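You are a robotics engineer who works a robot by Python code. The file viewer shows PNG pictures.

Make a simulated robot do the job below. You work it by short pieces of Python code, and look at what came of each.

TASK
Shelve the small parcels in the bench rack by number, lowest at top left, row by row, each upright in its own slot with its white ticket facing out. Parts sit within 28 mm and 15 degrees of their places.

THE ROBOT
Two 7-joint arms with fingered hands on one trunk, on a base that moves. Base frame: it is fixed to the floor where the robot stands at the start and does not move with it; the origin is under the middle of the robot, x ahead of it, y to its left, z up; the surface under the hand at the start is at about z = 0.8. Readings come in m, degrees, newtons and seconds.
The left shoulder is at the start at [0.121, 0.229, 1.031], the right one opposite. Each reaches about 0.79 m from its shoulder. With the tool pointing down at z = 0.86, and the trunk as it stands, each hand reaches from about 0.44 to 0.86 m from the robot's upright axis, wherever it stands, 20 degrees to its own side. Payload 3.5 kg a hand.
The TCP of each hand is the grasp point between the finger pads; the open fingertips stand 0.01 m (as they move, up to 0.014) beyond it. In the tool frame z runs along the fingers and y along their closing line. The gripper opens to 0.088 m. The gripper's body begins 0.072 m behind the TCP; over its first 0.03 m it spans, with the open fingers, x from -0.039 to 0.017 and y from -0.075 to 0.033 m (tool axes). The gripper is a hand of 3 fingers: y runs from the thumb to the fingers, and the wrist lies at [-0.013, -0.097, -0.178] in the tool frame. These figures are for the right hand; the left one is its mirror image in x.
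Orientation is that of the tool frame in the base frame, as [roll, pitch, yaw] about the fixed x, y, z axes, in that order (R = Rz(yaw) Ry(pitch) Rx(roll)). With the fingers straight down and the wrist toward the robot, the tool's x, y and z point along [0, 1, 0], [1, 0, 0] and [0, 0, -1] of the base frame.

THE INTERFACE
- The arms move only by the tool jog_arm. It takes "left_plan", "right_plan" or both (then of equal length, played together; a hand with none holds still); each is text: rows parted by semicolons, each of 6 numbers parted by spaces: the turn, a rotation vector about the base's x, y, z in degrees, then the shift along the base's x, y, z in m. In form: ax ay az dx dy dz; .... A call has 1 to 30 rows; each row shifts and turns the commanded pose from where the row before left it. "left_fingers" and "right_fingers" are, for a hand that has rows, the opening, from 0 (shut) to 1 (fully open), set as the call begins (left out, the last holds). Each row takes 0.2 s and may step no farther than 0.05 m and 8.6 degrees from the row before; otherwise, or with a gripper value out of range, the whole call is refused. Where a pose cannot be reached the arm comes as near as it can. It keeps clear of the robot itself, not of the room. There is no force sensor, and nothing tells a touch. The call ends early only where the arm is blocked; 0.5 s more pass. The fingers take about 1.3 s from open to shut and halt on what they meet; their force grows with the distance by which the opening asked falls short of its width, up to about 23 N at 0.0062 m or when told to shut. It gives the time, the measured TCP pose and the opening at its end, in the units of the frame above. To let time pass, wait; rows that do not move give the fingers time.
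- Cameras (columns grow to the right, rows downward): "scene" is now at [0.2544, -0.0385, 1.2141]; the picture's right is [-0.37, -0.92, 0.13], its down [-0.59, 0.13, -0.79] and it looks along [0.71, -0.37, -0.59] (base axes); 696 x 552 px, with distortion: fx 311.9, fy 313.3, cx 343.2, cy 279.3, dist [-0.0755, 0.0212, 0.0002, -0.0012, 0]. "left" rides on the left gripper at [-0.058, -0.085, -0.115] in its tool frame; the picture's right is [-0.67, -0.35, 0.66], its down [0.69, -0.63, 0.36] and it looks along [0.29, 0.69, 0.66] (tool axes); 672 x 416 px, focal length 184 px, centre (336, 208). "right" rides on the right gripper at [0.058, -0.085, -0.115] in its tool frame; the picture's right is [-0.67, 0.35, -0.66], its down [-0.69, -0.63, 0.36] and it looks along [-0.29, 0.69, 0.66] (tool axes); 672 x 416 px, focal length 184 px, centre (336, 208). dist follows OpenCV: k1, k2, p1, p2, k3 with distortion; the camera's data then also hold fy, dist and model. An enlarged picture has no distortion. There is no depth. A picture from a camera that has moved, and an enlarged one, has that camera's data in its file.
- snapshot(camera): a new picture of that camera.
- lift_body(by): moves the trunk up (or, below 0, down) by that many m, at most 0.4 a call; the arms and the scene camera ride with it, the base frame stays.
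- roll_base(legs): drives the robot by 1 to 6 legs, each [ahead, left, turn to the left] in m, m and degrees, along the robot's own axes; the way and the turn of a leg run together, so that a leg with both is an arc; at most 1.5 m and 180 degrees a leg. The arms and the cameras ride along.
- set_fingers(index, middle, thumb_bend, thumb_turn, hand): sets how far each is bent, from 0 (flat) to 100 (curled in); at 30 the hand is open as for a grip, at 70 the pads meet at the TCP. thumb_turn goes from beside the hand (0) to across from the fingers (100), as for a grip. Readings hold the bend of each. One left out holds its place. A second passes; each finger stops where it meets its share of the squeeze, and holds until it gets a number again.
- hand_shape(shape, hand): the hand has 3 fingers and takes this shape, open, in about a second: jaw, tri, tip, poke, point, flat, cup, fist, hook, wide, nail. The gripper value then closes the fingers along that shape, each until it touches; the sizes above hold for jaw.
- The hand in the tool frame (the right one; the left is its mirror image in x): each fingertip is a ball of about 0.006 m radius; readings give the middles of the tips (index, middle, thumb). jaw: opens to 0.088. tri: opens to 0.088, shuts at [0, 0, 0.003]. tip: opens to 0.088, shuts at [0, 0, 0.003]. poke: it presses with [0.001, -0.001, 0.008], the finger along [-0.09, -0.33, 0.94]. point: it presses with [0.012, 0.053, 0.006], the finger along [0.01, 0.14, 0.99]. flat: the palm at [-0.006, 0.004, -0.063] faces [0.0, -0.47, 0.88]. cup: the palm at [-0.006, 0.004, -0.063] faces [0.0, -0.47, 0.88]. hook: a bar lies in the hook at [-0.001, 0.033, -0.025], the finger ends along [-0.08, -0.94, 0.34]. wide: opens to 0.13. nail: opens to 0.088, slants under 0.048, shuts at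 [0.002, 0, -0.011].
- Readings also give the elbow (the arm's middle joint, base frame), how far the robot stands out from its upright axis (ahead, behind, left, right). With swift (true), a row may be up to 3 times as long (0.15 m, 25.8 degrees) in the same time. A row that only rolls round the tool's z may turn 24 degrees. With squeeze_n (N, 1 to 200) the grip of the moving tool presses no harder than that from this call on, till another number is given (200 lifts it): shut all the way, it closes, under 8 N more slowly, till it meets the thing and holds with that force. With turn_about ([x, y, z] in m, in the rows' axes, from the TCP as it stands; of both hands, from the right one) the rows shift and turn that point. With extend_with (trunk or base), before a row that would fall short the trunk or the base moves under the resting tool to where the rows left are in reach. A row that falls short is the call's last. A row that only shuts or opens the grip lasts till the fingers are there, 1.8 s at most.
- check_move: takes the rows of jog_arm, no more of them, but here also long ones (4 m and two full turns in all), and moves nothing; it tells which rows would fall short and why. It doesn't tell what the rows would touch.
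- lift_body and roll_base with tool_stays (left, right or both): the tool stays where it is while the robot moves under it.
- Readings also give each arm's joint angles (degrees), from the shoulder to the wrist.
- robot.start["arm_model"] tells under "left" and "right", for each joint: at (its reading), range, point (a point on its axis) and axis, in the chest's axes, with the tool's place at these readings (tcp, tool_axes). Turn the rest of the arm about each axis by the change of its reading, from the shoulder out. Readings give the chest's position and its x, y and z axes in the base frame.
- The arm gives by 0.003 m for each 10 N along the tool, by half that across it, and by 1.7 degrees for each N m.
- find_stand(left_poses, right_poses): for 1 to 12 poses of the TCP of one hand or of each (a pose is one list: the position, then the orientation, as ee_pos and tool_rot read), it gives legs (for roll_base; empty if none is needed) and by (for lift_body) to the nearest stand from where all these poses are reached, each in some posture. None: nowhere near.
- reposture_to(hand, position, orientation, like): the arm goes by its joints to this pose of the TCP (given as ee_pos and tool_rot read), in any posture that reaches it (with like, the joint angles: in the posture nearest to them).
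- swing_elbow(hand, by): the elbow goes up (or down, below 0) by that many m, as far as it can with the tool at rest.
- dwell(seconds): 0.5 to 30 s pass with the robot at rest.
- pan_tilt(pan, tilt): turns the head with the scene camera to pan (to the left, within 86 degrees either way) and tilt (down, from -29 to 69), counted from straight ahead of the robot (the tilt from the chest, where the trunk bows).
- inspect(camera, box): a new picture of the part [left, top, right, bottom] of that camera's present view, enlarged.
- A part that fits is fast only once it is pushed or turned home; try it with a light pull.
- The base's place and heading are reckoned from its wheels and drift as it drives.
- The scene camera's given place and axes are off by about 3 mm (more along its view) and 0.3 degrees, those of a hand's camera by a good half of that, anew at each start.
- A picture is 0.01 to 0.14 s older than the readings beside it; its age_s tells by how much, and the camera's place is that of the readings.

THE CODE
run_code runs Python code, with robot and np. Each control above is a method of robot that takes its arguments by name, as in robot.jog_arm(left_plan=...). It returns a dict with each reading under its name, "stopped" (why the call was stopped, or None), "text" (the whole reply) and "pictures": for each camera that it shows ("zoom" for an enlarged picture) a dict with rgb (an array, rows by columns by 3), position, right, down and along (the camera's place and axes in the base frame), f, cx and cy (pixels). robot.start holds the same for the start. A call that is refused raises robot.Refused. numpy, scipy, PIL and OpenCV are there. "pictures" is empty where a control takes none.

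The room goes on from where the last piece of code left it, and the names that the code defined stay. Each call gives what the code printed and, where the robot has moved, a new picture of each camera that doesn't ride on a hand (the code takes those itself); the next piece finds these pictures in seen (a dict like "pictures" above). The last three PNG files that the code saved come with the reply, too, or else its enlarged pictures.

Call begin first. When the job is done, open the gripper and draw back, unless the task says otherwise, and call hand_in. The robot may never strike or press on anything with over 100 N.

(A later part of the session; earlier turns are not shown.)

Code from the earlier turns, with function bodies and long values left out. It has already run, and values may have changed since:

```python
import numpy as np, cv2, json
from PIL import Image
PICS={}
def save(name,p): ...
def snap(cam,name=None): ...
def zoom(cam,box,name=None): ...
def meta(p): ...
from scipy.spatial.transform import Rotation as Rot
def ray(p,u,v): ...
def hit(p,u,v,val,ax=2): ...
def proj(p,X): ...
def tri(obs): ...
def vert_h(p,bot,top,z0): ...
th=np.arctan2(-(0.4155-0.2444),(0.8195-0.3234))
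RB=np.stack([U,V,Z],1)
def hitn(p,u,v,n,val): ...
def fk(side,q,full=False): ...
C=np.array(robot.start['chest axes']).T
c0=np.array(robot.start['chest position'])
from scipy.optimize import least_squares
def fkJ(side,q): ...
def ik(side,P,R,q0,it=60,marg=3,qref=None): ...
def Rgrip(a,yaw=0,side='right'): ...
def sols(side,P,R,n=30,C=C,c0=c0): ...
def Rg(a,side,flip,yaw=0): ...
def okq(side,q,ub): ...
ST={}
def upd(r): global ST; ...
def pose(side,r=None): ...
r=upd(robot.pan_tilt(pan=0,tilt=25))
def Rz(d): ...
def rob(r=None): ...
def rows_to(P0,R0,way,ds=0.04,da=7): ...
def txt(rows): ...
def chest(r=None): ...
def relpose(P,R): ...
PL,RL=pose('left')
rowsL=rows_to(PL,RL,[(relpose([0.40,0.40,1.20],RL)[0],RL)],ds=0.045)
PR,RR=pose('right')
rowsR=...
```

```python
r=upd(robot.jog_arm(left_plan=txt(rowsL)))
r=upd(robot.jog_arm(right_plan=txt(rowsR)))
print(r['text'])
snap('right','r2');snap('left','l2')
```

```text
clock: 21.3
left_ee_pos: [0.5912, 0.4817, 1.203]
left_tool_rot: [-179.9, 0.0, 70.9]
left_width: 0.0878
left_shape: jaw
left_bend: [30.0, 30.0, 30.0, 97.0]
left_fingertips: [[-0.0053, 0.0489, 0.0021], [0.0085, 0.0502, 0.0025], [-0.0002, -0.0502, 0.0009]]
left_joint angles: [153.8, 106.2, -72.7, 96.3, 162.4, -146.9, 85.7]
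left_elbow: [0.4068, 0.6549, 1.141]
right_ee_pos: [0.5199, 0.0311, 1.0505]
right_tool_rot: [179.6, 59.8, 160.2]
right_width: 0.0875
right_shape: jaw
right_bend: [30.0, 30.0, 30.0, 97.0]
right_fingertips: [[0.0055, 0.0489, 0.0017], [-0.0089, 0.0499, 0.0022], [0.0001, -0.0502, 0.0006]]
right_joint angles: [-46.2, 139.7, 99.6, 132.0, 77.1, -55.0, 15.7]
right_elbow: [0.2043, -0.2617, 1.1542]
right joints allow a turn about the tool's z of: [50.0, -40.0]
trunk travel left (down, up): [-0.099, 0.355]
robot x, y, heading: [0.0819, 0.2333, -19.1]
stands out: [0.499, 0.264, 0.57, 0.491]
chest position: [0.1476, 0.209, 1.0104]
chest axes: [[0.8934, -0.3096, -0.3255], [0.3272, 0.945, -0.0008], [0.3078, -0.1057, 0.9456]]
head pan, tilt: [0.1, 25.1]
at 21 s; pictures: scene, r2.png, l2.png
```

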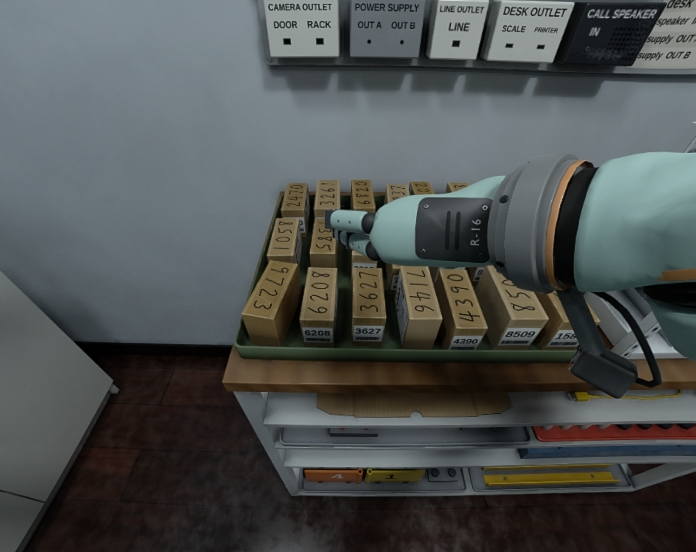

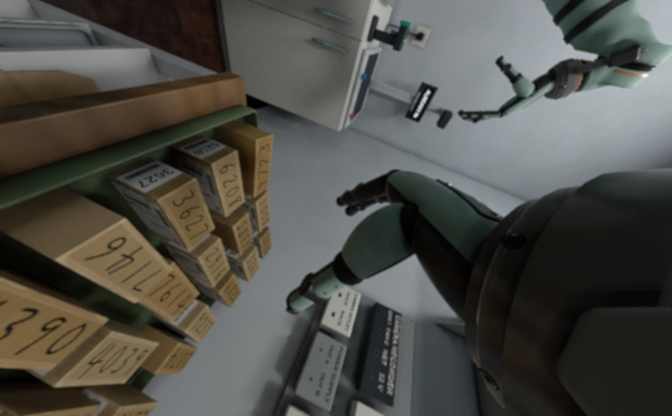

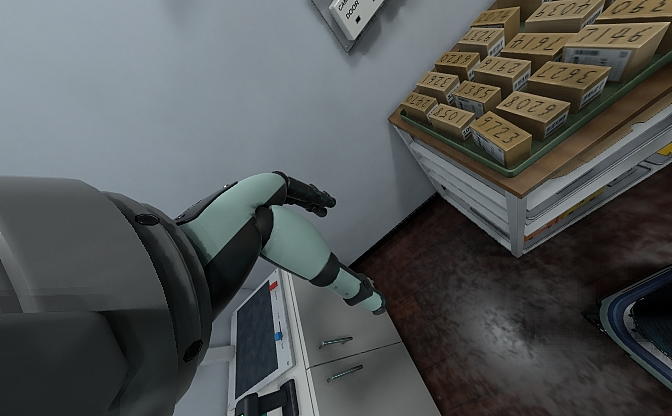

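```python
def go(side,way,fingers=None,ds=0.04,da=7,check=False,**kw):
    P,R=pose(side); rows=rows_to(P,R,way,ds,da)
    for i in range(0,len(rows),30):
        a={side+'_plan':txt(rows[i:i+30])}
        if check:
            t=robot.check_move(**a)['text']
            if not t.startswith('every row'): print(t); raise RuntimeError('check')
        if fingers is not None and i==0: a[side+'_fingers']=fingers
        r=upd(robot.jog_arm(**a,**kw))
        if r.get('stopped'): raise RuntimeError(r['stopped'])
    return r
Rdown=np.array([[0,1,0],[1,0,0],[0,0,-1.]])
go('right',[relpose([0.44,-0.15,1.15],Rg(75,'right',1)),relpose([0.36,-0.38,1.2],Rdown)],da=8,check=True)
print(ST['right_joint angles'],ST['right_elbow'],ST['stands out'])
go('left',[relpose([0.44,0.25,1.15],Rg(75,'left',1)),relpose([0.50,0.05,1.02],Rg(30,'left',1))],da=8,check=True)
print(ST['text'])
```

```text
right hand would fall short: row 17, 18 (row 17: joint 5 at its end (1 is at the shoulder); short by 0.017 m and 6.0 degrees; another posture of the arm reaches the last pose; with extend_with the robot looks for a place from which the rows are in reach)
right fingertips at the last pose, as now bent (base frame): [[0.344, -0.254, 1.199], [0.341, -0.267, 1.198], [0.249, -0.227, 1.199]]
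Traceback (most recent call last):
  File "code16", line 14, in <module>
    go('right',[relpose([0.44,-0.15,1.15],Rg(75,'right',1)),relpose([0.36,-0.38,1.2],Rdown)],da=8,check=True)
    ~~^^^^^^^^^^^^^^^^^^^^^^^^^^^^^^^^^^^^^^^^^^^^^^^^^^^^^^^^^^^^^^^^^^^^^^^^^^^^^^^^^^^^^^^^^^^^^^^^^^^^^^^
  File "code16", line 8, in go
    if not t.startswith('every row'): print(t); raise RuntimeError('check')
                                                ^^^^^^^^^^^^^^^^^^^^^^^^^^^
RuntimeError: check
at 21 s; pictures: scene
```

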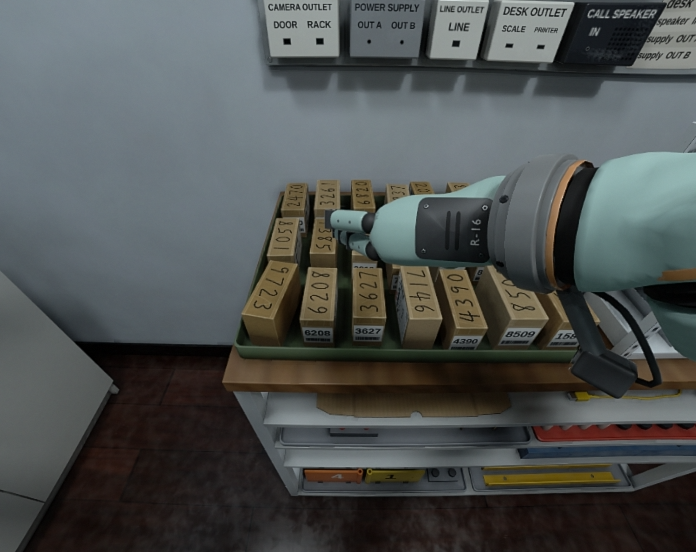

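```python
go('right',[relpose([0.40,-0.15,1.05],Rg(70,'right',1)),relpose([0.33,-0.28,0.92],Rg(75,'right',1))],da=8,check=True)
print(ST['right_joint angles'],ST['right_elbow'],ST['stands out'])
go('left',[relpose([0.44,0.25,1.15],Rg(75,'left',1)),relpose([0.50,0.05,1.02],Rg(30,'left',1))],da=8,check=True)
print(ST['text'])
snap('right','r3');snap('left','l3')
```

```text
[-46.8, 87.3, 80.5, 139.6, 151.4, -72.9, -40.7] [-0.0418, -0.2915, 1.0566] [0.465, 0.264, 0.569, 0.606]
left hand would fall short: row 9, 10, 11, 12, 18, 19 (row 9: joint 1, 5 at its end (1 is at the shoulder); short by 0.013 m and 8.0 degrees; another posture of the arm reaches the last pose; with extend_with the robot looks for a place from which the rows are in reach)
left fingertips at the last pose, as now bent (base frame): [[0.552, 0.072, 1.015], [0.559, 0.068, 1.026], [0.586, 0.165, 1.02]]
Traceback (most recent call last):
  File "code17", line 4, in <module>
    go('left',[relpose([0.44,0.25,1.15],Rg(75,'left',1)),relpose([0.50,0.05,1.02],Rg(30,'left',1))],da=8,check=True)
    ~~^^^^^^^^^^^^^^^^^^^^^^^^^^^^^^^^^^^^^^^^^^^^^^^^^^^^^^^^^^^^^^^^^^^^^^^^^^^^^^^^^^^^^^^^^^^^^^^^^^^^^^^^^^^^^^
  File "code16", line 8, in go
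    if not t.startswith('every row'): print(t); raise RuntimeError('check')
                                                ^^^^^^^^^^^^^^^^^^^^^^^^^^^
RuntimeError: check
at 24 s; pictures: scene
```

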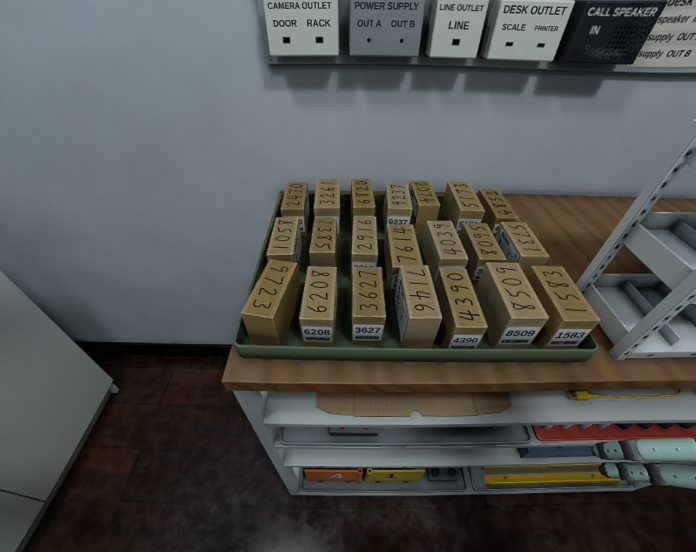

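```python
def ikb(side,P,R,q0):
    c,Cm=chest(); return ik(side,Cm.T@(P-c),Cm.T@R,q0)
def simpath(side,q0,q1,n=8):
    c,Cm=chest(); b,Rb=rob()
    for s in np.linspace(0,1,n+1):
        p,r,J,pts=fkJ(side,np.array(q0)*(1-s)+np.array(q1)*s)
        f=lambda x:(Rb.T@(Cm@x+c-b)).round(2)
        print(round(s,2),f(p),f(pts[5]),f(pts[3]))
Pt,Rt=relpose([0.50,0.10,1.10],Rg(30,'left',1))
q,ok=ikb('left',Pt,Rt,[120,60,-70,120,60,-55,20]);print(q,ok)
simpath('left',ST['left_joint angles'],q)
```

```text
[129.9249  87.7518 -70.5612 132.9236  94.7462 -54.3673  -2.5561] True
0.0 [0.4 0.4 1.2] [0.3  0.41 1.38] [0.17 0.51 1.14]
0.12 [0.42 0.37 1.19] [0.32 0.38 1.37] [0.18 0.5  1.15]
0.25 [0.44 0.34 1.18] [0.33 0.35 1.35] [0.19 0.5  1.15]
0.38 [0.46 0.31 1.17] [0.34 0.31 1.33] [0.2  0.49 1.15]
0.5 [0.48 0.27 1.15] [0.35 0.29 1.31] [0.22 0.49 1.15]
0.62 [0.5  0.23 1.14] [0.36 0.26 1.28] [0.23 0.48 1.16]
0.75 [0.51 0.19 1.13] [0.36 0.24 1.26] [0.24 0.48 1.15]
0.88 [0.51 0.15 1.11] [0.36 0.21 1.23] [0.26 0.47 1.15]
1.0 [0.5 0.1 1.1] [0.35 0.2  1.2 ] [0.27 0.47 1.15]
at 24 s; pictures: none, as the robot has not moved
```

```python
def rpy(R): return [float(x) for x in Rot.from_matrix(R).as_euler('xyz',degrees=True)]
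r=upd(robot.reposture_to(hand='left',position=[float(x) for x in Pt],orientation=rpy(Rt),like=[float(x) for x in q]))
print(r['text'])
r=upd(robot.swing_elbow(hand='right',by=-0.15));print(r['right_elbow'],r['stands out'],r['right_joint angles'])
snap('right','r3');snap('left','l3')
```

```text
clock: 25.9
left_ee_pos: [0.5862, 0.1635, 1.1007]
left_tool_rot: [-179.7, -60.0, -19.1]
left_width: 0.0879
left_shape: jaw
left_bend: [30.0, 30.0, 30.0, 97.0]
left_fingertips: [[-0.0053, 0.0489, 0.0021], [0.0085, 0.0502, 0.0025], [-0.0002, -0.0502, 0.0009]]
left_joint angles: [128.0, 87.8, -67.0, 133.3, 95.8, -56.5, -1.8]
left_elbow: [0.4885, 0.5875, 1.1454]
right_ee_pos: [0.3005, -0.1414, 0.9176]
right_tool_rot: [179.8, 15.2, 161.0]
right_width: 0.0875
right_shape: jaw
right_bend: [30.0, 30.0, 30.0, 97.0]
right_fingertips: [[0.0055, 0.0489, 0.0017], [-0.0089, 0.0499, 0.0022], [0.0001, -0.0502, 0.0006]]
right_joint angles: [-46.8, 87.2, 80.9, 139.6, 151.7, -73.3, -40.3]
right_elbow: [-0.0418, -0.2915, 1.0566]
trunk travel left (down, up): [-0.099, 0.355]
robot x, y, heading: [0.0819, 0.2333, -19.1]
stands out: [0.518, 0.264, 0.53, 0.607]
chest position: [0.1474, 0.2071, 1.0071]
chest axes: [[0.8928, -0.3089, -0.3279], [0.3272, 0.945, 0.0006], [0.3097, -0.1078, 0.9447]]
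head pan, tilt: [0.1, 25.1]
[0.0319, -0.3131, 0.9105] [0.517, 0.264, 0.531, 0.604] [10.4, 70.8, 46.6, 141.4, 155.4, -109.5, -5.0]
at 28 s; pictures: scene, r3.png, l3.png
```

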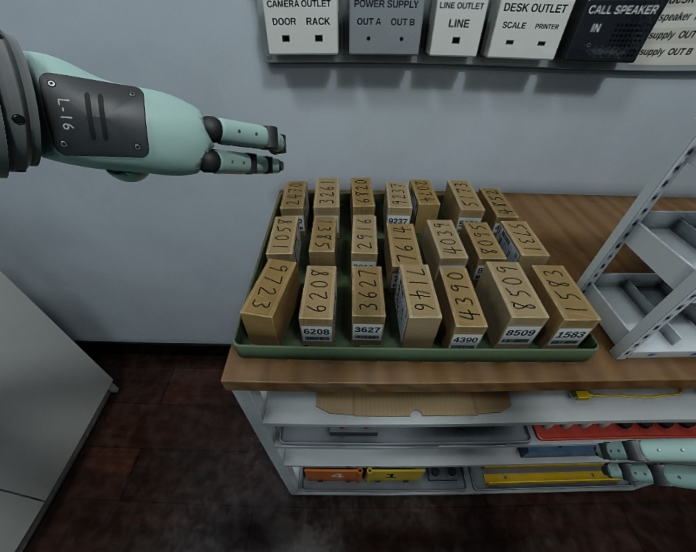

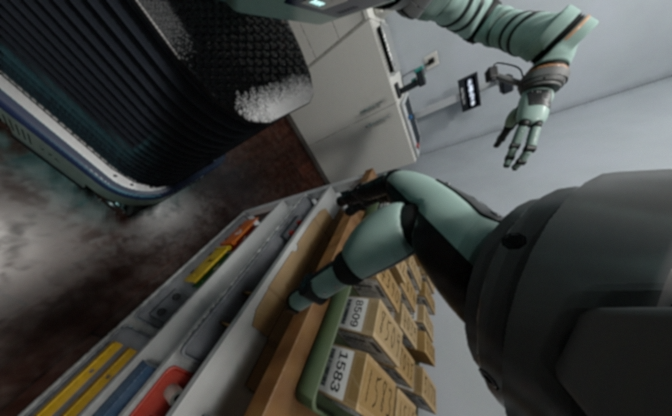

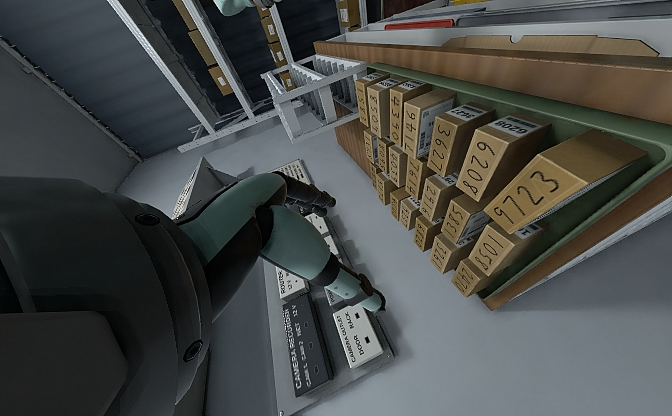

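```python
go('left',[relpose([0.52,0.02,1.08],Rg(90,'left',1))],da=8,check=True)
print(ST['left_joint angles'])
upd(robot.pan_tilt(pan=0,tilt=0))
def toolview(p,side,name,ext=(-0.11,0.07,-0.13,0.03),s=4000,x=0.0):
    P,R=pose(side)
    ys=np.arange(ext[0],ext[1],1/s);zs=np.arange(ext[2],ext[3],1/s)
    Y,Zz=np.meshgrid(ys,zs)
    X=P+np.stack([np.full_like(Y,x),Y,Zz],-1).reshape(-1,3)@R.T
    uv=proj(p,X).reshape(*Y.shape,2).astype(np.float32)
    im=cv2.remap(p['rgb'],uv[...,0],uv[...,1],cv2.INTER_CUBIC).copy()
    for y in np.arange(-0.1,0.07,0.01):
        c=int((y-ext[0])*s);cv2.line(im,(c,0),(c,im.shape[0]),(255,255,0) if abs(y)<1e-6 else (255,80,80),1);cv2.putText(im,'%d'%round(y*1000),(c+1,12),0,0.35,(255,255,0))
    for z in np.arange(-0.12,0.03,0.01):
        c=int((z-ext[2])*s);cv2.line(im,(0,c),(im.shape[1],c),(255,255,0) if abs(z)<1e-6 else (255,80,80),1);cv2.putText(im,'%d'%round(z*1000),(1,c-2),0,0.35,(255,255,0))
    Image.fromarray(im).save(name+'.png')
for w in (0.75,0.52):
    r=upd(robot.jog_arm(left_plan='0 0 0 0 0 0',left_fingers=w))
    print(r['left_width'],r['left_fingertips'])
    p=snap('scene');P,R=pose('left');c=proj(p,P+R@[0,-0.02,-0.05])[0]
    pz=zoom('scene',[c[0]-130,c[1]-110,c[0]+130,c[1]+110])
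    toolview(pz,'left','tv%d'%(w*100))
```

```text
[132.2, 56.3, -74.3, 82.1, 160.7, -90.1, -3.1]
0.0648 [[-0.005, 0.0389, 0.0028], [0.0092, 0.0377, 0.0033], [-0.0001, -0.04, 0.0018]]
0.0446 [[-0.0049, 0.0277, 0.0033], [0.0084, 0.0286, 0.003], [0.0001, -0.0293, 0.0021]]
at 35 s; pictures: scene, tv75.png, tv52.png
```

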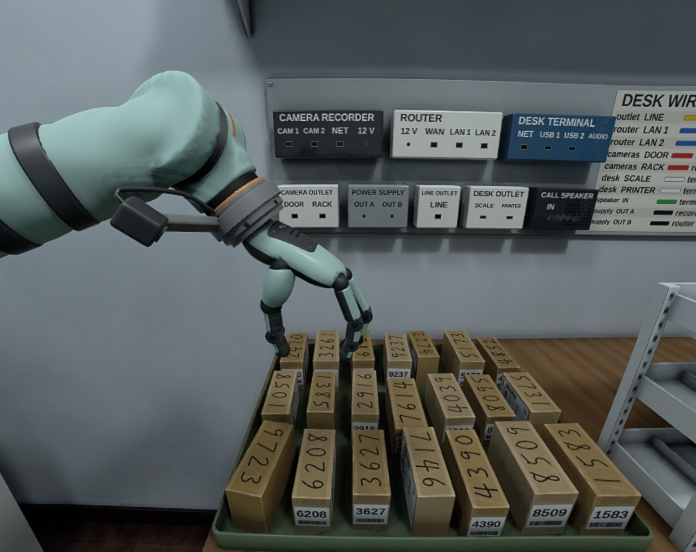

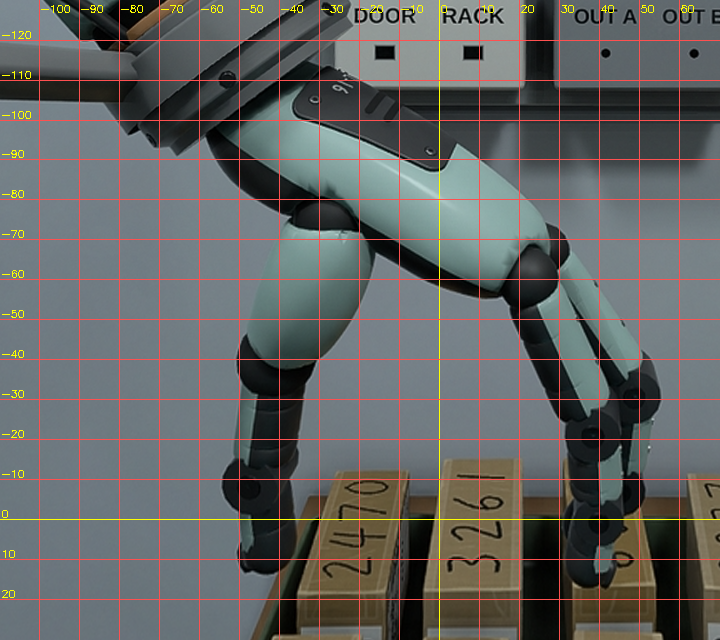

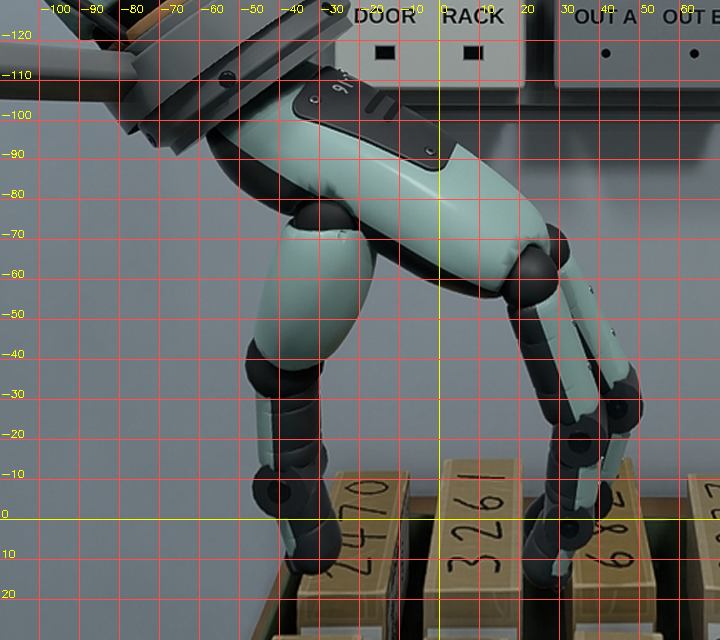

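```python
go('left',[relpose([0.50,0.20,1.05],Rg(30,'left',1))],da=8,check=True)
print(ST['left_joint angles'])
upd(robot.pan_tilt(pan=0,tilt=25))
PICS['t1']=snap('scene')
zoom('scene',[230,170,450,365],'ta');zoom('scene',[380,170,610,365],'tb')
```

```text
[108.6, 111.5, -60.6, 137.7, 107.6, -37.5, -34.5]
at 39 s; pictures: scene, ta.png, tb.png
```

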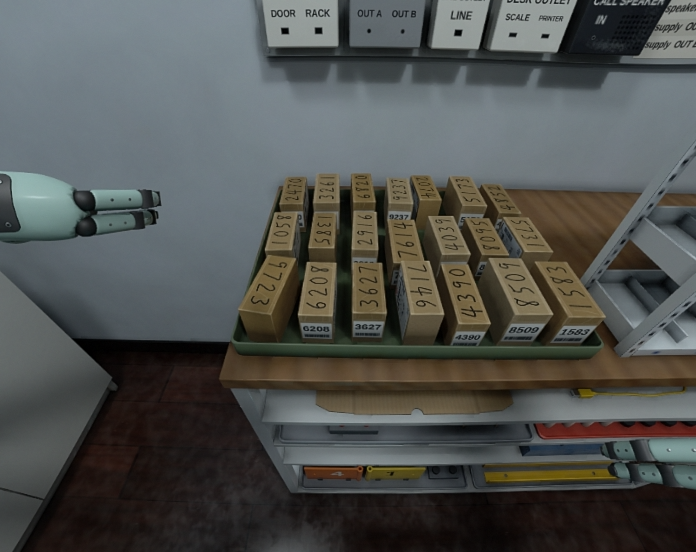

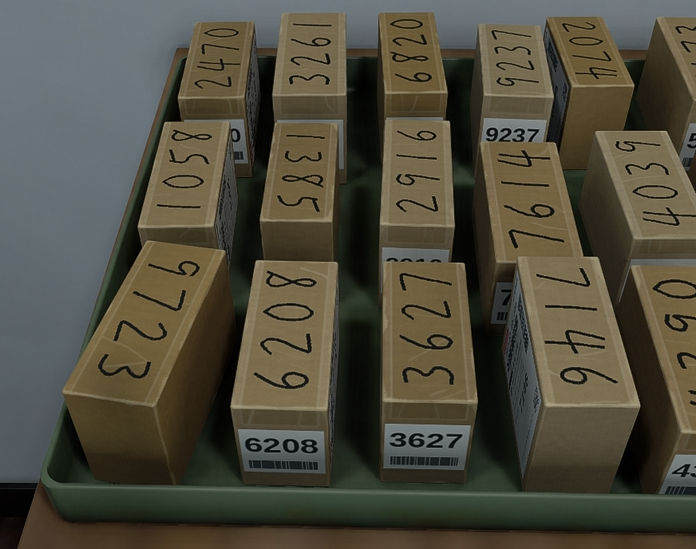

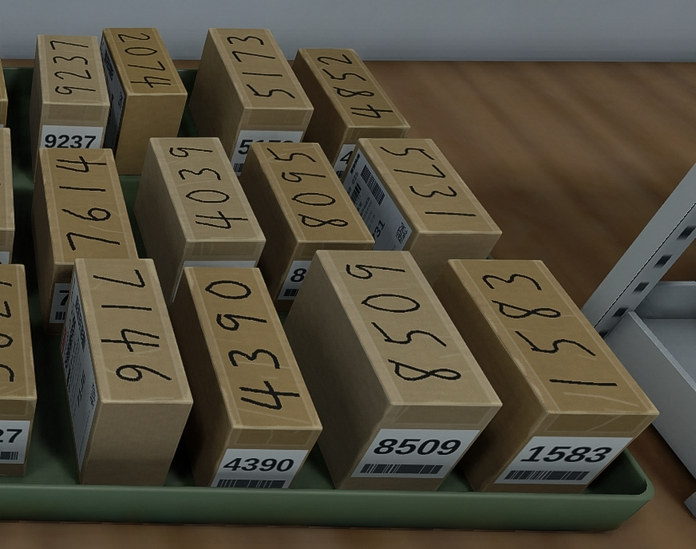

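```python
A={'ta':{9723:[(64,391),(155,405),(228,251),(147,240)],6208:[(231,406),(329,409),(337,262),(255,261)],3627:[(381,401),(477,401),(464,263),(383,262)],7146:[(544,404),(640,406),(597,257),(518,257)],1058:[(138,224),(215,225),(230,121),(164,122)],1385:[(261,220),(334,221),(338,123),(276,121)],2916:[(380,225),(453,225),(449,120),(385,118)],7614:[(494,262),None,(556,142),(481,142)],2470:[(178,94),(243,94),(254,22),(196,22)],3261:[(274,89),(347,90),(345,13),(281,13)],6820:[(379,92),(446,91),(434,12),(379,13)],9237:[(485,95),(554,95),(542,25),(480,24)],2074:[(572,88),(633,86),(603,17),(547,17)]},
'tb':{4390:[(231,430),(322,430),(260,268),(183,267)],8509:[(386,404),(502,405),(409,251),(317,251)],1583:[(549,413),(660,414),(542,261),(448,260)],4039:[(187,241),(266,239),(216,137),(150,138)],8095:[(297,243),(374,241),(318,143),(254,143)],5731:[(416,232),(501,232),(428,139),(357,139)],5173:[(243,110),(314,110),(269,28),(209,28)],4852:[(346,126),(410,125),(353,49),(298,49)]},
'z2':{2470:[(106,184),(199,203),(271,99),(190,88)],3261:[(230,204),(338,221),(405,106),(312,93)],6820:[(393,228),(488,243),(539,125),(454,114)],9237:[(546,257),(657,276),None,(604,154)],1058:[None,(57,364),(158,231),(72,217)],1385:[(118,369),(214,391),(304,260),(218,243)],2916:[(281,410),(388,436),(471,288),(378,267)],7614:[(428,498),None,(626,349),(509,327)]},
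'z3':{2074:[(134,194),(229,205),(242,108),(158,96)],5173:[(305,246),(422,267),(425,138),(326,122)],4852:[(479,305),(590,326),(568,193),(471,178)],4039:[(103,413),(227,438),(246,281),(138,262)],8095:[(281,453),(409,481),(409,320),(299,299)],5731:[(482,479),(631,511),(603,348),(474,325)]},
'z4':{9723:[(48,166),(126,200),(291,62),(219,37)],6208:[(208,226),(307,256),(411,103),(323,83)],3627:[(370,258),(474,288),(549,135),(459,114)],7146:[(539,306),(655,337),None,(613,141)]},
'z5':{4390:[(63,241),(164,272),(200,89),(114,71)],8509:[(253,264),(395,302),(393,110),(274,86)],1583:[(449,329),(606,368),(567,161),(441,133)]}}
ROWS=[[9723,6208,3627,7146,4390,8509,1583],[1058,1385,2916,7614,4039,8095,5731],[2470,3261,6820,9237,2074,5173,4852]]
REV={9723,7146,1385,5731,2074}
ORDER=sorted(sum(ROWS,[])); SLOT={n:divmod(i,7) for i,n in enumerate(ORDER)}
def corners(b,z=None):
    u,v,yaw,w,l,h=b  # u,v: middle of the near face
    d=Rz(yaw)@[1,0,0];s=Rz(yaw)@[0,1,0];o=np.array([u,v,h if z is None else z])
    return np.array([o+s*w/2,o-s*w/2,o-s*w/2+d*l,o+s*w/2+d*l])
BOX={}
for row in ROWS:
    for n in row:
        obs=[(PICS[k],A[k][n]) for k in A if n in A[k]]
        def res(b):
            X=corners(b)@RB.T
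            return np.concatenate([proj(p,X[i])[0]-c[i] for p,c in obs for i in range(4) if c[i] is not None])
        p,c=obs[0];X0=hit(p,*c[0],0.868)@RB
        s=least_squares(res,[X0[0],X0[1]-0.02,0,0.045,0.1,0.868],x_scale=[.01,.01,5,.01,.01,.01]);BOX[n]=s.x
        print(n,SLOT[n],s.x,'rms %.1f'%np.sqrt(np.mean(s.fun**2)))
    print('gaps',[round(corners(BOX[a])[1][1]-corners(BOX[b])[0][1],3) for a,b in zip(row,row[1:])])
ta=PICS['ta']
for b,t in [((380,482),(381,401)),((463,483),(477,401)),((243,483),(231,406)),((329,486),(329,409))]:
    B,T=vert_h(ta,b,t,0.803);print(B@RB,T@RB)
```

```text
9723 (2, 6) [  0.5229   0.3613 -11.2046   0.0455   0.1124   0.8787] rms 1.0
6208 (1, 6) [ 0.5233  0.2817 -1.61    0.0467  0.106   0.87  ] rms 1.0
3627 (1, 0) [ 0.5264  0.2098 -1.1836  0.0452  0.0994  0.872 ] rms 0.9
7146 (2, 1) [ 0.5184  0.1352 -0.7544  0.0446  0.1042  0.8791] rms 0.7
4390 (1, 2) [ 0.5069  0.0733 -1.3942  0.0432  0.1162  0.8718] rms 0.9
8509 (2, 4) [ 0.5161 -0.0084 -1.2803  0.0541  0.1132  0.8791] rms 1.1
1583 (0, 2) [ 0.5107 -0.0826 -1.1144  0.0531  0.1111  0.8783] rms 1.1
gaps [np.float64(0.034), np.float64(0.026), np.float64(0.03), np.float64(0.018), np.float64(0.033), np.float64(0.021)]
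1058 (0, 0) [0.6608 0.3512 1.0318 0.0442 0.1104 0.8709] rms 0.9
1385 (0, 1) [ 0.6582  0.2796 -1.1039  0.0416  0.1038  0.8762] rms 0.7
2916 (0, 5) [ 0.6577  0.2096 -2.7601  0.0433  0.1125  0.8729] rms 1.0
7614 (2, 2) [ 0.6331  0.1405 -1.6765  0.0501  0.1208  0.8661] rms 0.8
4039 (1, 1) [0.6524 0.0586 0.481  0.0481 0.1123 0.8676] rms 0.8
8095 (2, 3) [ 0.6544 -0.0102 -1.0691  0.0467  0.1083  0.8644] rms 1.1
5731 (1, 5) [ 0.6575 -0.0839 -0.7954  0.0508  0.1025  0.8697] rms 0.7
gaps [np.float64(0.029), np.float64(0.028), np.float64(0.022), np.float64(0.033), np.float64(0.021), np.float64(0.025)]
2470 (0, 4) [0.8026 0.3477 1.1837 0.0467 0.1115 0.872 ] rms 1.5
3261 (0, 6) [0.7922 0.277  0.8988 0.0508 0.1199 0.8804] rms 1.9
6820 (2, 0) [0.7975 0.205  0.6797 0.0442 0.1193 0.8784] rms 1.2
9237 (2, 5) [ 0.7945  0.1317 -3.6892  0.0482  0.103   0.8781] rms 1.0
2074 (0, 3) [0.8095 0.0708 0.7011 0.044  0.1037 0.8764] rms 1.1
5173 (1, 4) [ 0.7876 -0.0121 -2.2225  0.0495  0.1244  0.8765] rms 0.9
4852 (1, 3) [ 0.7884 -0.0891 -0.8392  0.0456  0.1165  0.862 ] rms 0.7
gaps [np.float64(0.022), np.float64(0.024), np.float64(0.027), np.float64(0.015), np.float64(0.036), np.float64(0.029)]
[0.5274 0.2323 0.803 ] [0.5275 0.233  0.871 ]
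[0.5268 0.1879 0.803 ] [0.5266 0.1871 0.872 ]
[0.5268 0.3055 0.803 ] [0.5269 0.3053 0.868 ]
[0.5249 0.2595 0.803 ] [0.525 0.258 0.868]
at 39 s; pictures: none, as the robot has not moved
```

```python
def base_uv():
    x,y,h=ST['robot x, y, heading']; p=np.array([x,y,0])@RB; return p[0],p[1],h-np.degrees(th)
def drive(u,v,first='auto'):
    u0,v0,h=base_uv(); d=Rz(-h)@np.array([u-u0,v-v0,0]); legs=[]
    if abs(h)>0.6: legs.append([0,0,-h]); d=np.array([u-u0,v-v0,0])
    a=[[float(d[0]),0,0]] if abs(d[0])>0.008 else []; b=[[0,float(d[1]),0]] if abs(d[1])>0.008 else []
    legs+= a+b if d[0]<0 else b+a
    if legs: upd(robot.roll_base(legs=legs))
    if ST.get('stopped'): raise RuntimeError('base')
    return np.round(base_uv(),4)
print(base_uv())
print(drive(-0.12,-0.44))
upd(robot.pan_tilt(pan=0,tilt=12))
PICS['k0']=snap('scene');print(meta(PICS['k0']))
```

```text
(np.float64(0.0013585973108319548), np.float64(0.24725422992002988), np.float64(-0.07119067495233011))
[-0.1171 -0.4441 -0.4712]
{'position': array([-0.0029, -0.4688,  1.2145]), 'right': array([-0.3303, -0.9439, -0.0007]), 'down': array([-0.4953,  0.1739, -0.8512]), 'along': array([ 0.8035, -0.2808, -0.5249]), 'f': 311.9, 'cx': 343.2, 'cy': 279.3, 'fy': 313.3, 'dist': array([-0.0755,  0.0212,  0.0002, -0.0012,  0.    ]), 'model': 'radial', 'age_s': 0.038}
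at 45 s; pictures: scene
```

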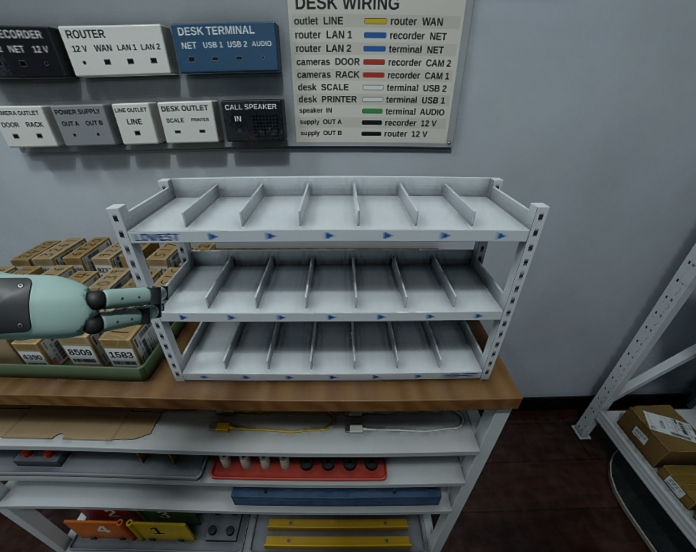

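```python
go('left',[relpose([0.52,0.30,1.05],Rg(30,'left',1))],check=True)
print(ST['left_joint angles'])
zoom('scene',[95,165,345,390],'ka');zoom('scene',[315,165,565,390],'kb')
print(meta(PICS['ka']))
```

```text
[108.0, 120.2, -69.8, 124.9, 141.4, -37.5, -78.4]
{'position': array([-0.0028, -0.4687,  1.2145]), 'right': array([-0.3302, -0.9439, -0.0005]), 'down': array([-0.4953,  0.1737, -0.8512]), 'along': array([ 0.8035, -0.2808, -0.5248]), 'f': 729.2, 'cx': 649.8, 'cy': 279.2, 'age_s': 0.034}
at 46 s; pictures: scene, ka.png, kb.png
```

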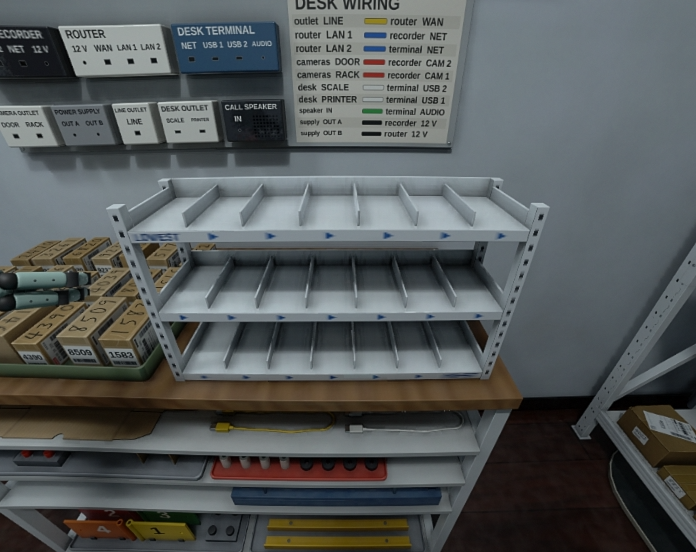

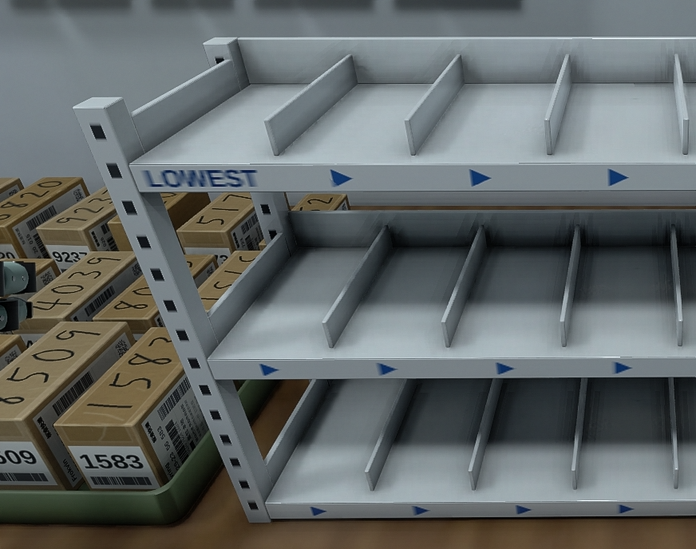

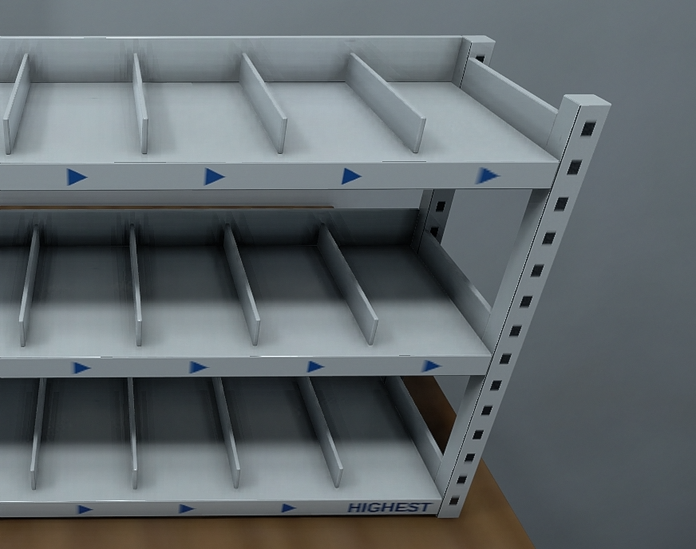

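```python
# rack frame: origin at left inner corner of lip plane; u inward, v left
def rpt(s,key):
    W,z0,dz,lt,db,dh,D=s
    k=key[0]
    if k=='post': return np.array([0,-W*key[1],0.8])
    z=z0+dz*(2-key[1])
    if k=='lipu': return np.array([0,-W*key[2],z])
    if k=='lipd': return np.array([0,-W*key[2],z-lt])
    if k=='divb': return np.array([db,-W/7*key[2],z])
    if k=='divt': return np.array([db,-W/7*key[2],z+dh])
    if k=='back': return np.array([D,-W/7*key[2],z])
    if k=='arrow': return np.array([0,-W/7*(key[2]+0.5),z-lt/2])
OB=[('ka',('lipu',0,0),(130,164)),('ka',('lipd',0,0),(140,192)),('ka',('lipu',1,0),(208,359)),('ka',('lipd',1,0),(216,379)),('ka',('lipu',2,0),(265,503)),('ka',('lipd',2,0),(270,518)),('ka',('post',0),(270,522)),
('kb',('lipu',0,1),(559,162)),('kb',('lipd',0,1),(551,188)),('kb',('lipu',1,1),(493,356)),('kb',('lipd',1,1),(486,375)),('kb',('lipu',2,1),(443,500)),('kb',('lipd',2,1),(438,514)),('kb',('post',1),(437,518)),
('ka',('divb',0,1),(277,155)),('ka',('divb',0,2),(413,155)),('ka',('divb',0,3),(550,155)),('ka',('divb',0,4),(686,154)),('kb',('divb',0,4),(145,153)),('kb',('divb',0,5),(281,153)),('kb',('divb',0,6),(416,152)),
('ka',('divt',0,1),(267,121)),('ka',('divt',0,2),(408,121)),('ka',('divt',0,3),(548,120)),('kb',('divt',0,5),(284,119)),('kb',('divt',0,6),(423,118)),
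('ka',('divb',1,1),(331,347)),('ka',('divb',1,2),(447,347)),('ka',('divb',1,3),(563,346)),('kb',('divb',1,4),(140,346)),('kb',('divb',1,5),(256,345)),('kb',('divb',1,6),(372,344)),
('ka',('divb',2,1),(373,490)),('ka',('divb',2,2),(474,489)),('ka',('divb',2,3),(575,489)),('kb',('divb',2,4),(136,488)),('kb',('divb',2,5),(237,487)),('kb',('divb',2,6),(338,486)),
('ka',('back',0,0),(250,84)),('ka',('back',0,1),(356,84)),('ka',('back',0,2),(463,83)),('kb',('back',0,7),(454,81))]
def rack2w(pz,X): return (np.atleast_2d(X)@Rz(pz[2]).T+[pz[0],pz[1],0])@RB.T
def res(x):
    return np.concatenate([proj(PICS[k],rack2w(x[:3],rpt(x[3:],key)))[0]-c for k,key,c in OB])
s=least_squares(res,[0.5,-0.187,0,0.497,0.814,0.126,0.015,0.008,0.022,0.12],x_scale=[.01,.01,1]+[.01]*7)
print(s.x,np.sqrt(np.mean(s.fun**2)));print(s.fun.reshape(-1,2).round(0).T)
RACKPOSE=s.x[:3].copy();RS=s.x[3:].copy()
print('shelving foot',hit(PICS['k0'],582,436,0)@RB)
```

```text
[ 0.4986 -0.1797  0.1976  0.4977  0.8194  0.1251  0.0158  0.0106  0.0186  0.1354] 0.7999789430233265
[[-2. -0. -1. -1. -0.  1.  2.  2.  0.  1.  1.  1.  1.  0.  0.  1. -0. -1. -1. -1. -1.  1. -1. -1.  0.  0.  1.  1.  1. -1. -1. -1. -0.  0.  0. -1. -1. -1.  0.
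   1.  1. -1.]
 [-0.  0. -0.  0. -0.  0. -0. -2.  0. -2. -0. -2. -0. -1.  0. -0. -1. -0.  1.  0.  1.  0. -0.  0. -0.  0.  0. -0.  0. -0. -0.  0.  0.  0. -0.  1.  1.  1.  1.
   0.  1.  1.]]
shelving foot [ 0.8601 -1.4557  0.    ]
at 46 s; pictures: none, as the robot has not moved
```

```python
def blobs(p):
    im=p['rgb'].astype(float); b=im[...,2]-(im[...,0]+im[...,1])/2
    b=b/(im.mean(-1)+20)
    n,lab,st,cen=cv2.connectedComponentsWithStats((b>0.25).astype(np.uint8))
    out=[]
    for i in range(1,n):
        x,y,w,h,a=st[i]
        if a<5 or w>40 or h>30: continue
        x0,y0=max(x-1,0),max(y-1,0)
        ww=np.clip(b[y0:y+h+1,x0:x+w+1]-0.12,0,None);yy,xx=np.mgrid[y0:y0+ww.shape[0],x0:x0+ww.shape[1]]
        out.append(((ww*xx).sum()/ww.sum(),(ww*yy).sum()/ww.sum()))
    return np.array(out)
ARW=[]
for k in ('ka','kb'):
    B=blobs(PICS[k]); n=RB@Rz(RACKPOSE[2])@[1,0,0]; o=rack2w(RACKPOSE,[0,0,0])[0]
    for i in range(3):
        for j in range(7):
            if (i,j) in((0,0),(2,6)) or (k=='ka')!=(j<4): continue
            c=proj(PICS[k],rack2w(RACKPOSE,rpt(RS,('arrow',i,j))))[0]
            d=np.linalg.norm(B-c,axis=1);m=d.argmin()
            X=(hitn(PICS[k],*B[m],n,o@n)-o)@RB@Rz(RACKPOSE[2]);ARW.append(X)
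ARW=np.array(ARW);print(ARW.T)
def reg_rack(verbose=True,pics=None):
    global RACKPOSE
    if pics is None:
        p=snap('scene'); uv=proj(p,rack2w(RACKPOSE,ARW)); ok=(uv[:,0]>10)&(uv[:,0]<686)
        lo=uv[ok].min(0)-20;hi=uv[ok].max(0)+20
        pics=[zoom('scene',[max(lo[0],0),max(lo[1],0),min(hi[0],696),min(hi[1],552)])]
    p=pics[0];B=blobs(p)
    best=None
    for du in np.arange(-0.03,0.031,0.005):
        for dv in np.arange(-0.03,0.031,0.003):
            uv=proj(p,rack2w(RACKPOSE+[du,dv,0],ARW));d=np.linalg.norm(uv[:,None]-B[None],axis=2).min(1)
            sc=np.minimum(d,8).sum()
            if best is None or sc<best[0]: best=(sc,RACKPOSE+[du,dv,0])
    x=best[1]
    for thr in (8,3):
        uv=proj(p,rack2w(x,ARW));D=np.linalg.norm(uv[:,None]-B[None],axis=2);m=D.argmin(1);g=D.min(1)<thr
        s=least_squares(lambda x:(proj(p,rack2w(x,ARW[g]))-B[m[g]]).ravel(),x,x_scale=[.01,.01,1],loss='soft_l1');x=s.x
    rms=np.sqrt(np.mean(s.fun**2))
    if verbose: print('rack',x,'n',g.sum(),'rms %.2f'%rms,'shift',x-RACKPOSE)
    if g.sum()<7 or rms>1.3: raise RuntimeError('rack registration')
    RACKPOSE=x; return x
RACK0=RACKPOSE.copy()
reg_rack()
def lid(p,b,m=0.003,s=2000):
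    u,v,yaw,w,l,h=b
    a=np.arange(-m,l+m,1/s);c=np.arange(-w/2-m,w/2+m,1/s)
    Aa,Cc=np.meshgrid(a,c)
    X=(np.stack([Aa,Cc,0*Aa],-1).reshape(-1,3)@Rz(yaw).T+[u,v,h])@RB.T
    uv=proj(p,X).reshape(*Aa.shape,2).astype(np.float32)
    return cv2.remap(cv2.cvtColor(p['rgb'],cv2.COLOR_RGB2GRAY),uv[...,0],uv[...,1],cv2.INTER_LINEAR).astype(np.float32)
TPL={n:lid(PICS[k],BOX[n],m=0.0) for k in ('ta','tb') for n in A[k]}
def find_box(p,n,guess,rev=False,rng_=0.02,yr=6,quiet=False):
    T=TPL[n][::-1,::-1].copy() if rev else TPL[n]; b=np.array(guess,float)
    for m,yaws in ((rng_,np.arange(-yr,yr+.1,1.5)),(0.003,np.arange(-1.5,1.6,0.3))):
        best=None
        for dy in yaws:
            bb=b.copy();bb[2]+=dy
            S=cv2.matchTemplate(lid(p,bb,m),T,cv2.TM_CCOEFF_NORMED);_,mx,_,loc=cv2.minMaxLoc(S)
            if best is None or mx>best[0]:
                bb[:2]+=(Rz(bb[2])@[loc[0]/2000-m,loc[1]/2000-m,0])[:2];best=(mx,bb)
        b=best[1]
    if not quiet: print(n,'found',b,'score %.2f'%best[0],'shift',(b-guess)[:3])
    return b,best[0]
for n in (6208,3627,9723): find_box(PICS['z4'],n,BOX[n])
```

```text
[[ 0.      0.      0.     -0.      0.     -0.     -0.     -0.     -0.      0.     -0.     -0.      0.     -0.     -0.      0.      0.     -0.     -0.    ]
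 [-0.105  -0.1766 -0.2478 -0.0336 -0.105  -0.1764 -0.2476 -0.0334 -0.1048 -0.1761 -0.2473 -0.3189 -0.3901 -0.4613 -0.3188 -0.3898 -0.461  -0.3184 -0.3895]
 [ 1.0615  1.0614  1.0614  0.9361  0.9361  0.9361  0.9362  0.8108  0.8109  0.8109  0.811   1.0613  1.0613  1.0612  0.9361  0.9362  0.9362  0.811   0.8111]]
rack [ 0.4986 -0.1797  0.2039] n 19 rms 0.07 shift [0.     0.     0.0064]
6208 found [ 0.5228  0.2822 -1.61    0.0467  0.106   0.87  ] score 0.95 shift [-0.0005  0.0005  0.    ]
3627 found [ 0.526   0.2109 -1.4836  0.0452  0.0994  0.872 ] score 0.96 shift [-0.0005  0.001  -0.3   ]
9723 found [  0.5225   0.3619 -11.5046   0.0455   0.1124   0.8787] score 0.94 shift [-0.0004  0.0006 -0.3   ]
at 46 s; pictures: 072_zoom.png
```

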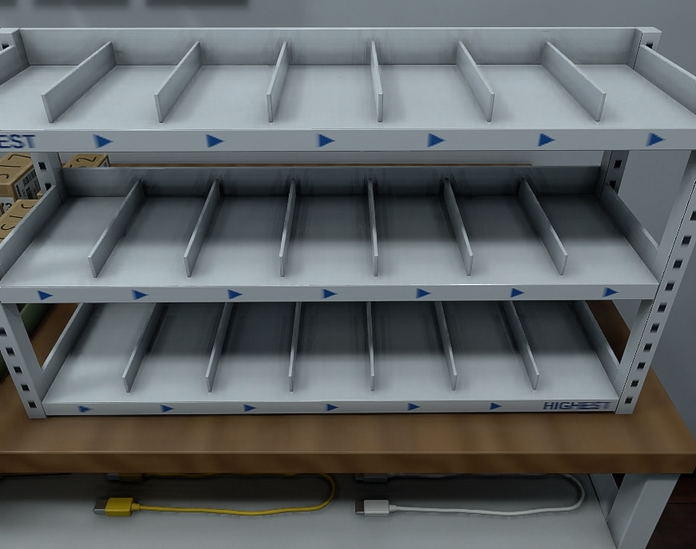

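```python
def RW(yaw,a=35): return RB@Rg(a,'left',1,yaw)
CAL=[]
for X in ([-0.07,-0.20,1.0],[-0.05,-0.25,0.87]):
    go('left',[(rack2w(RACKPOSE,X)[0],RW(RACKPOSE[2]))],check=True)
    print(ST['left_joint angles'],pose('left')[0]-rack2w(RACKPOSE,X)[0])
    p=snap('left');B=blobs(p);uv=proj(p,rack2w(RACKPOSE,ARW))
    im=p['rgb'].copy()
    for c in uv: cv2.circle(im,(int(round(c[0])),int(round(c[1]))),2,(255,0,0),-1)
    Image.fromarray(im).save('c%d.png'%len(CAL));CAL.append((p,B))
```

```text
[111.1, 75.4, -65.4, 131.3, 76.6, -57.6, 7.4] [-0.004   0.0017 -0.001 ]
[95.4, 59.3, -71.3, 126.0, 47.6, -58.7, 17.4] [0.0037 0.002  0.0013]
at 50 s; pictures: scene, c0.png, c1.png
```

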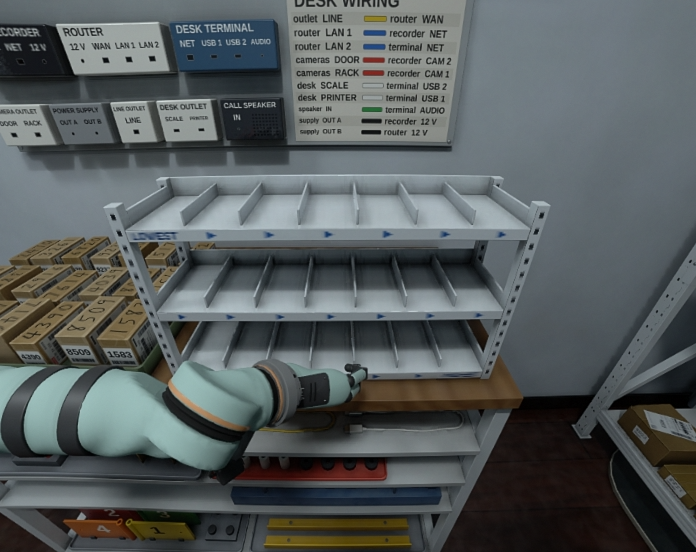

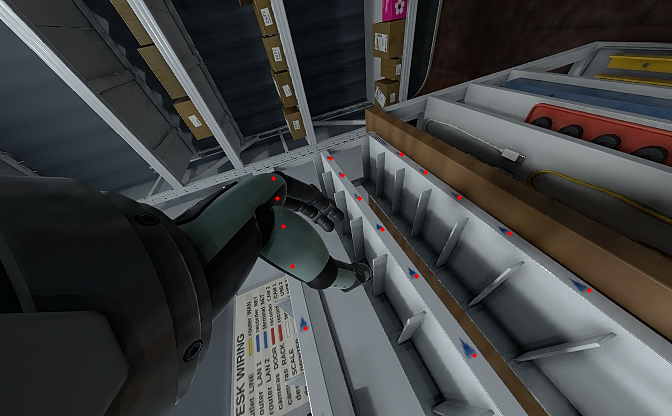

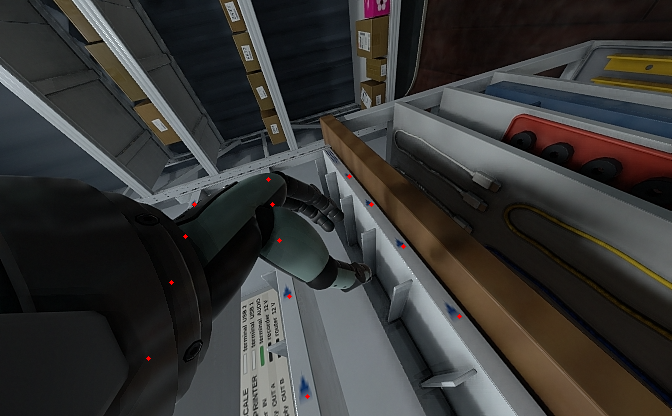

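```python
def fit_off(cal,RP):
    pairs=[]
    for p,B in cal:
        uv=proj(p,rack2w(RP,ARW));D=np.linalg.norm(uv[:,None]-B[None],axis=2)
        for i in range(len(ARW)):
            if D[i].min()<13: pairs.append((p,i,B[D[i].argmin()]))
    f=lambda x:np.concatenate([proj(p,rack2w(RP,ARW[i]+x))[0]-c for p,i,c in pairs])
    s=least_squares(f,[0,0,0],x_scale=.01,loss='soft_l1');return s.x,len(pairs),np.sqrt(np.mean(s.fun**2))
print(fit_off(CAL[:1],RACKPOSE),fit_off(CAL[1:],RACKPOSE),fit_off(CAL,RACKPOSE))
T=rack2w(RACKPOSE,[-0.05,-0.25,0.87])[0]
for i in range(3):
    upd(robot.dwell(seconds=0.5));print(pose('left')[0]-T,ST['chest position'],ST['left_tool_rot'])
reg_rack();p=snap('left');print(fit_off([(p,blobs(p))],RACKPOSE))
```

```text
(array([ 0.0004, -0.0056,  0.0014]), 8, np.float64(0.3408016395971952)) (array([ 0.0008, -0.0051,  0.0018]), 6, np.float64(0.3216762887315305)) (array([ 0.0005, -0.0053,  0.0017]), 14, np.float64(0.4297409804565034))
[0.0036 0.002  0.0016] [-0.1867, -0.4046, 1.0006] [-179.9, -55.0, -18.8]
[0.0036 0.0021 0.0018] [-0.1868, -0.4046, 1.0006] [-179.8, -55.2, -18.8]
[0.0036 0.0021 0.0018] [-0.1868, -0.4046, 1.0006] [-179.8, -55.2, -18.8]
rack [ 0.4987 -0.1797  0.209 ] n 15 rms 0.07 shift [0.0001 0.     0.0051]
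(array([ 0.0011, -0.0052,  0.0017]), 6, np.float64(0.2779021612484494))
at 51 s; pictures: scene, 084_zoom.png
```

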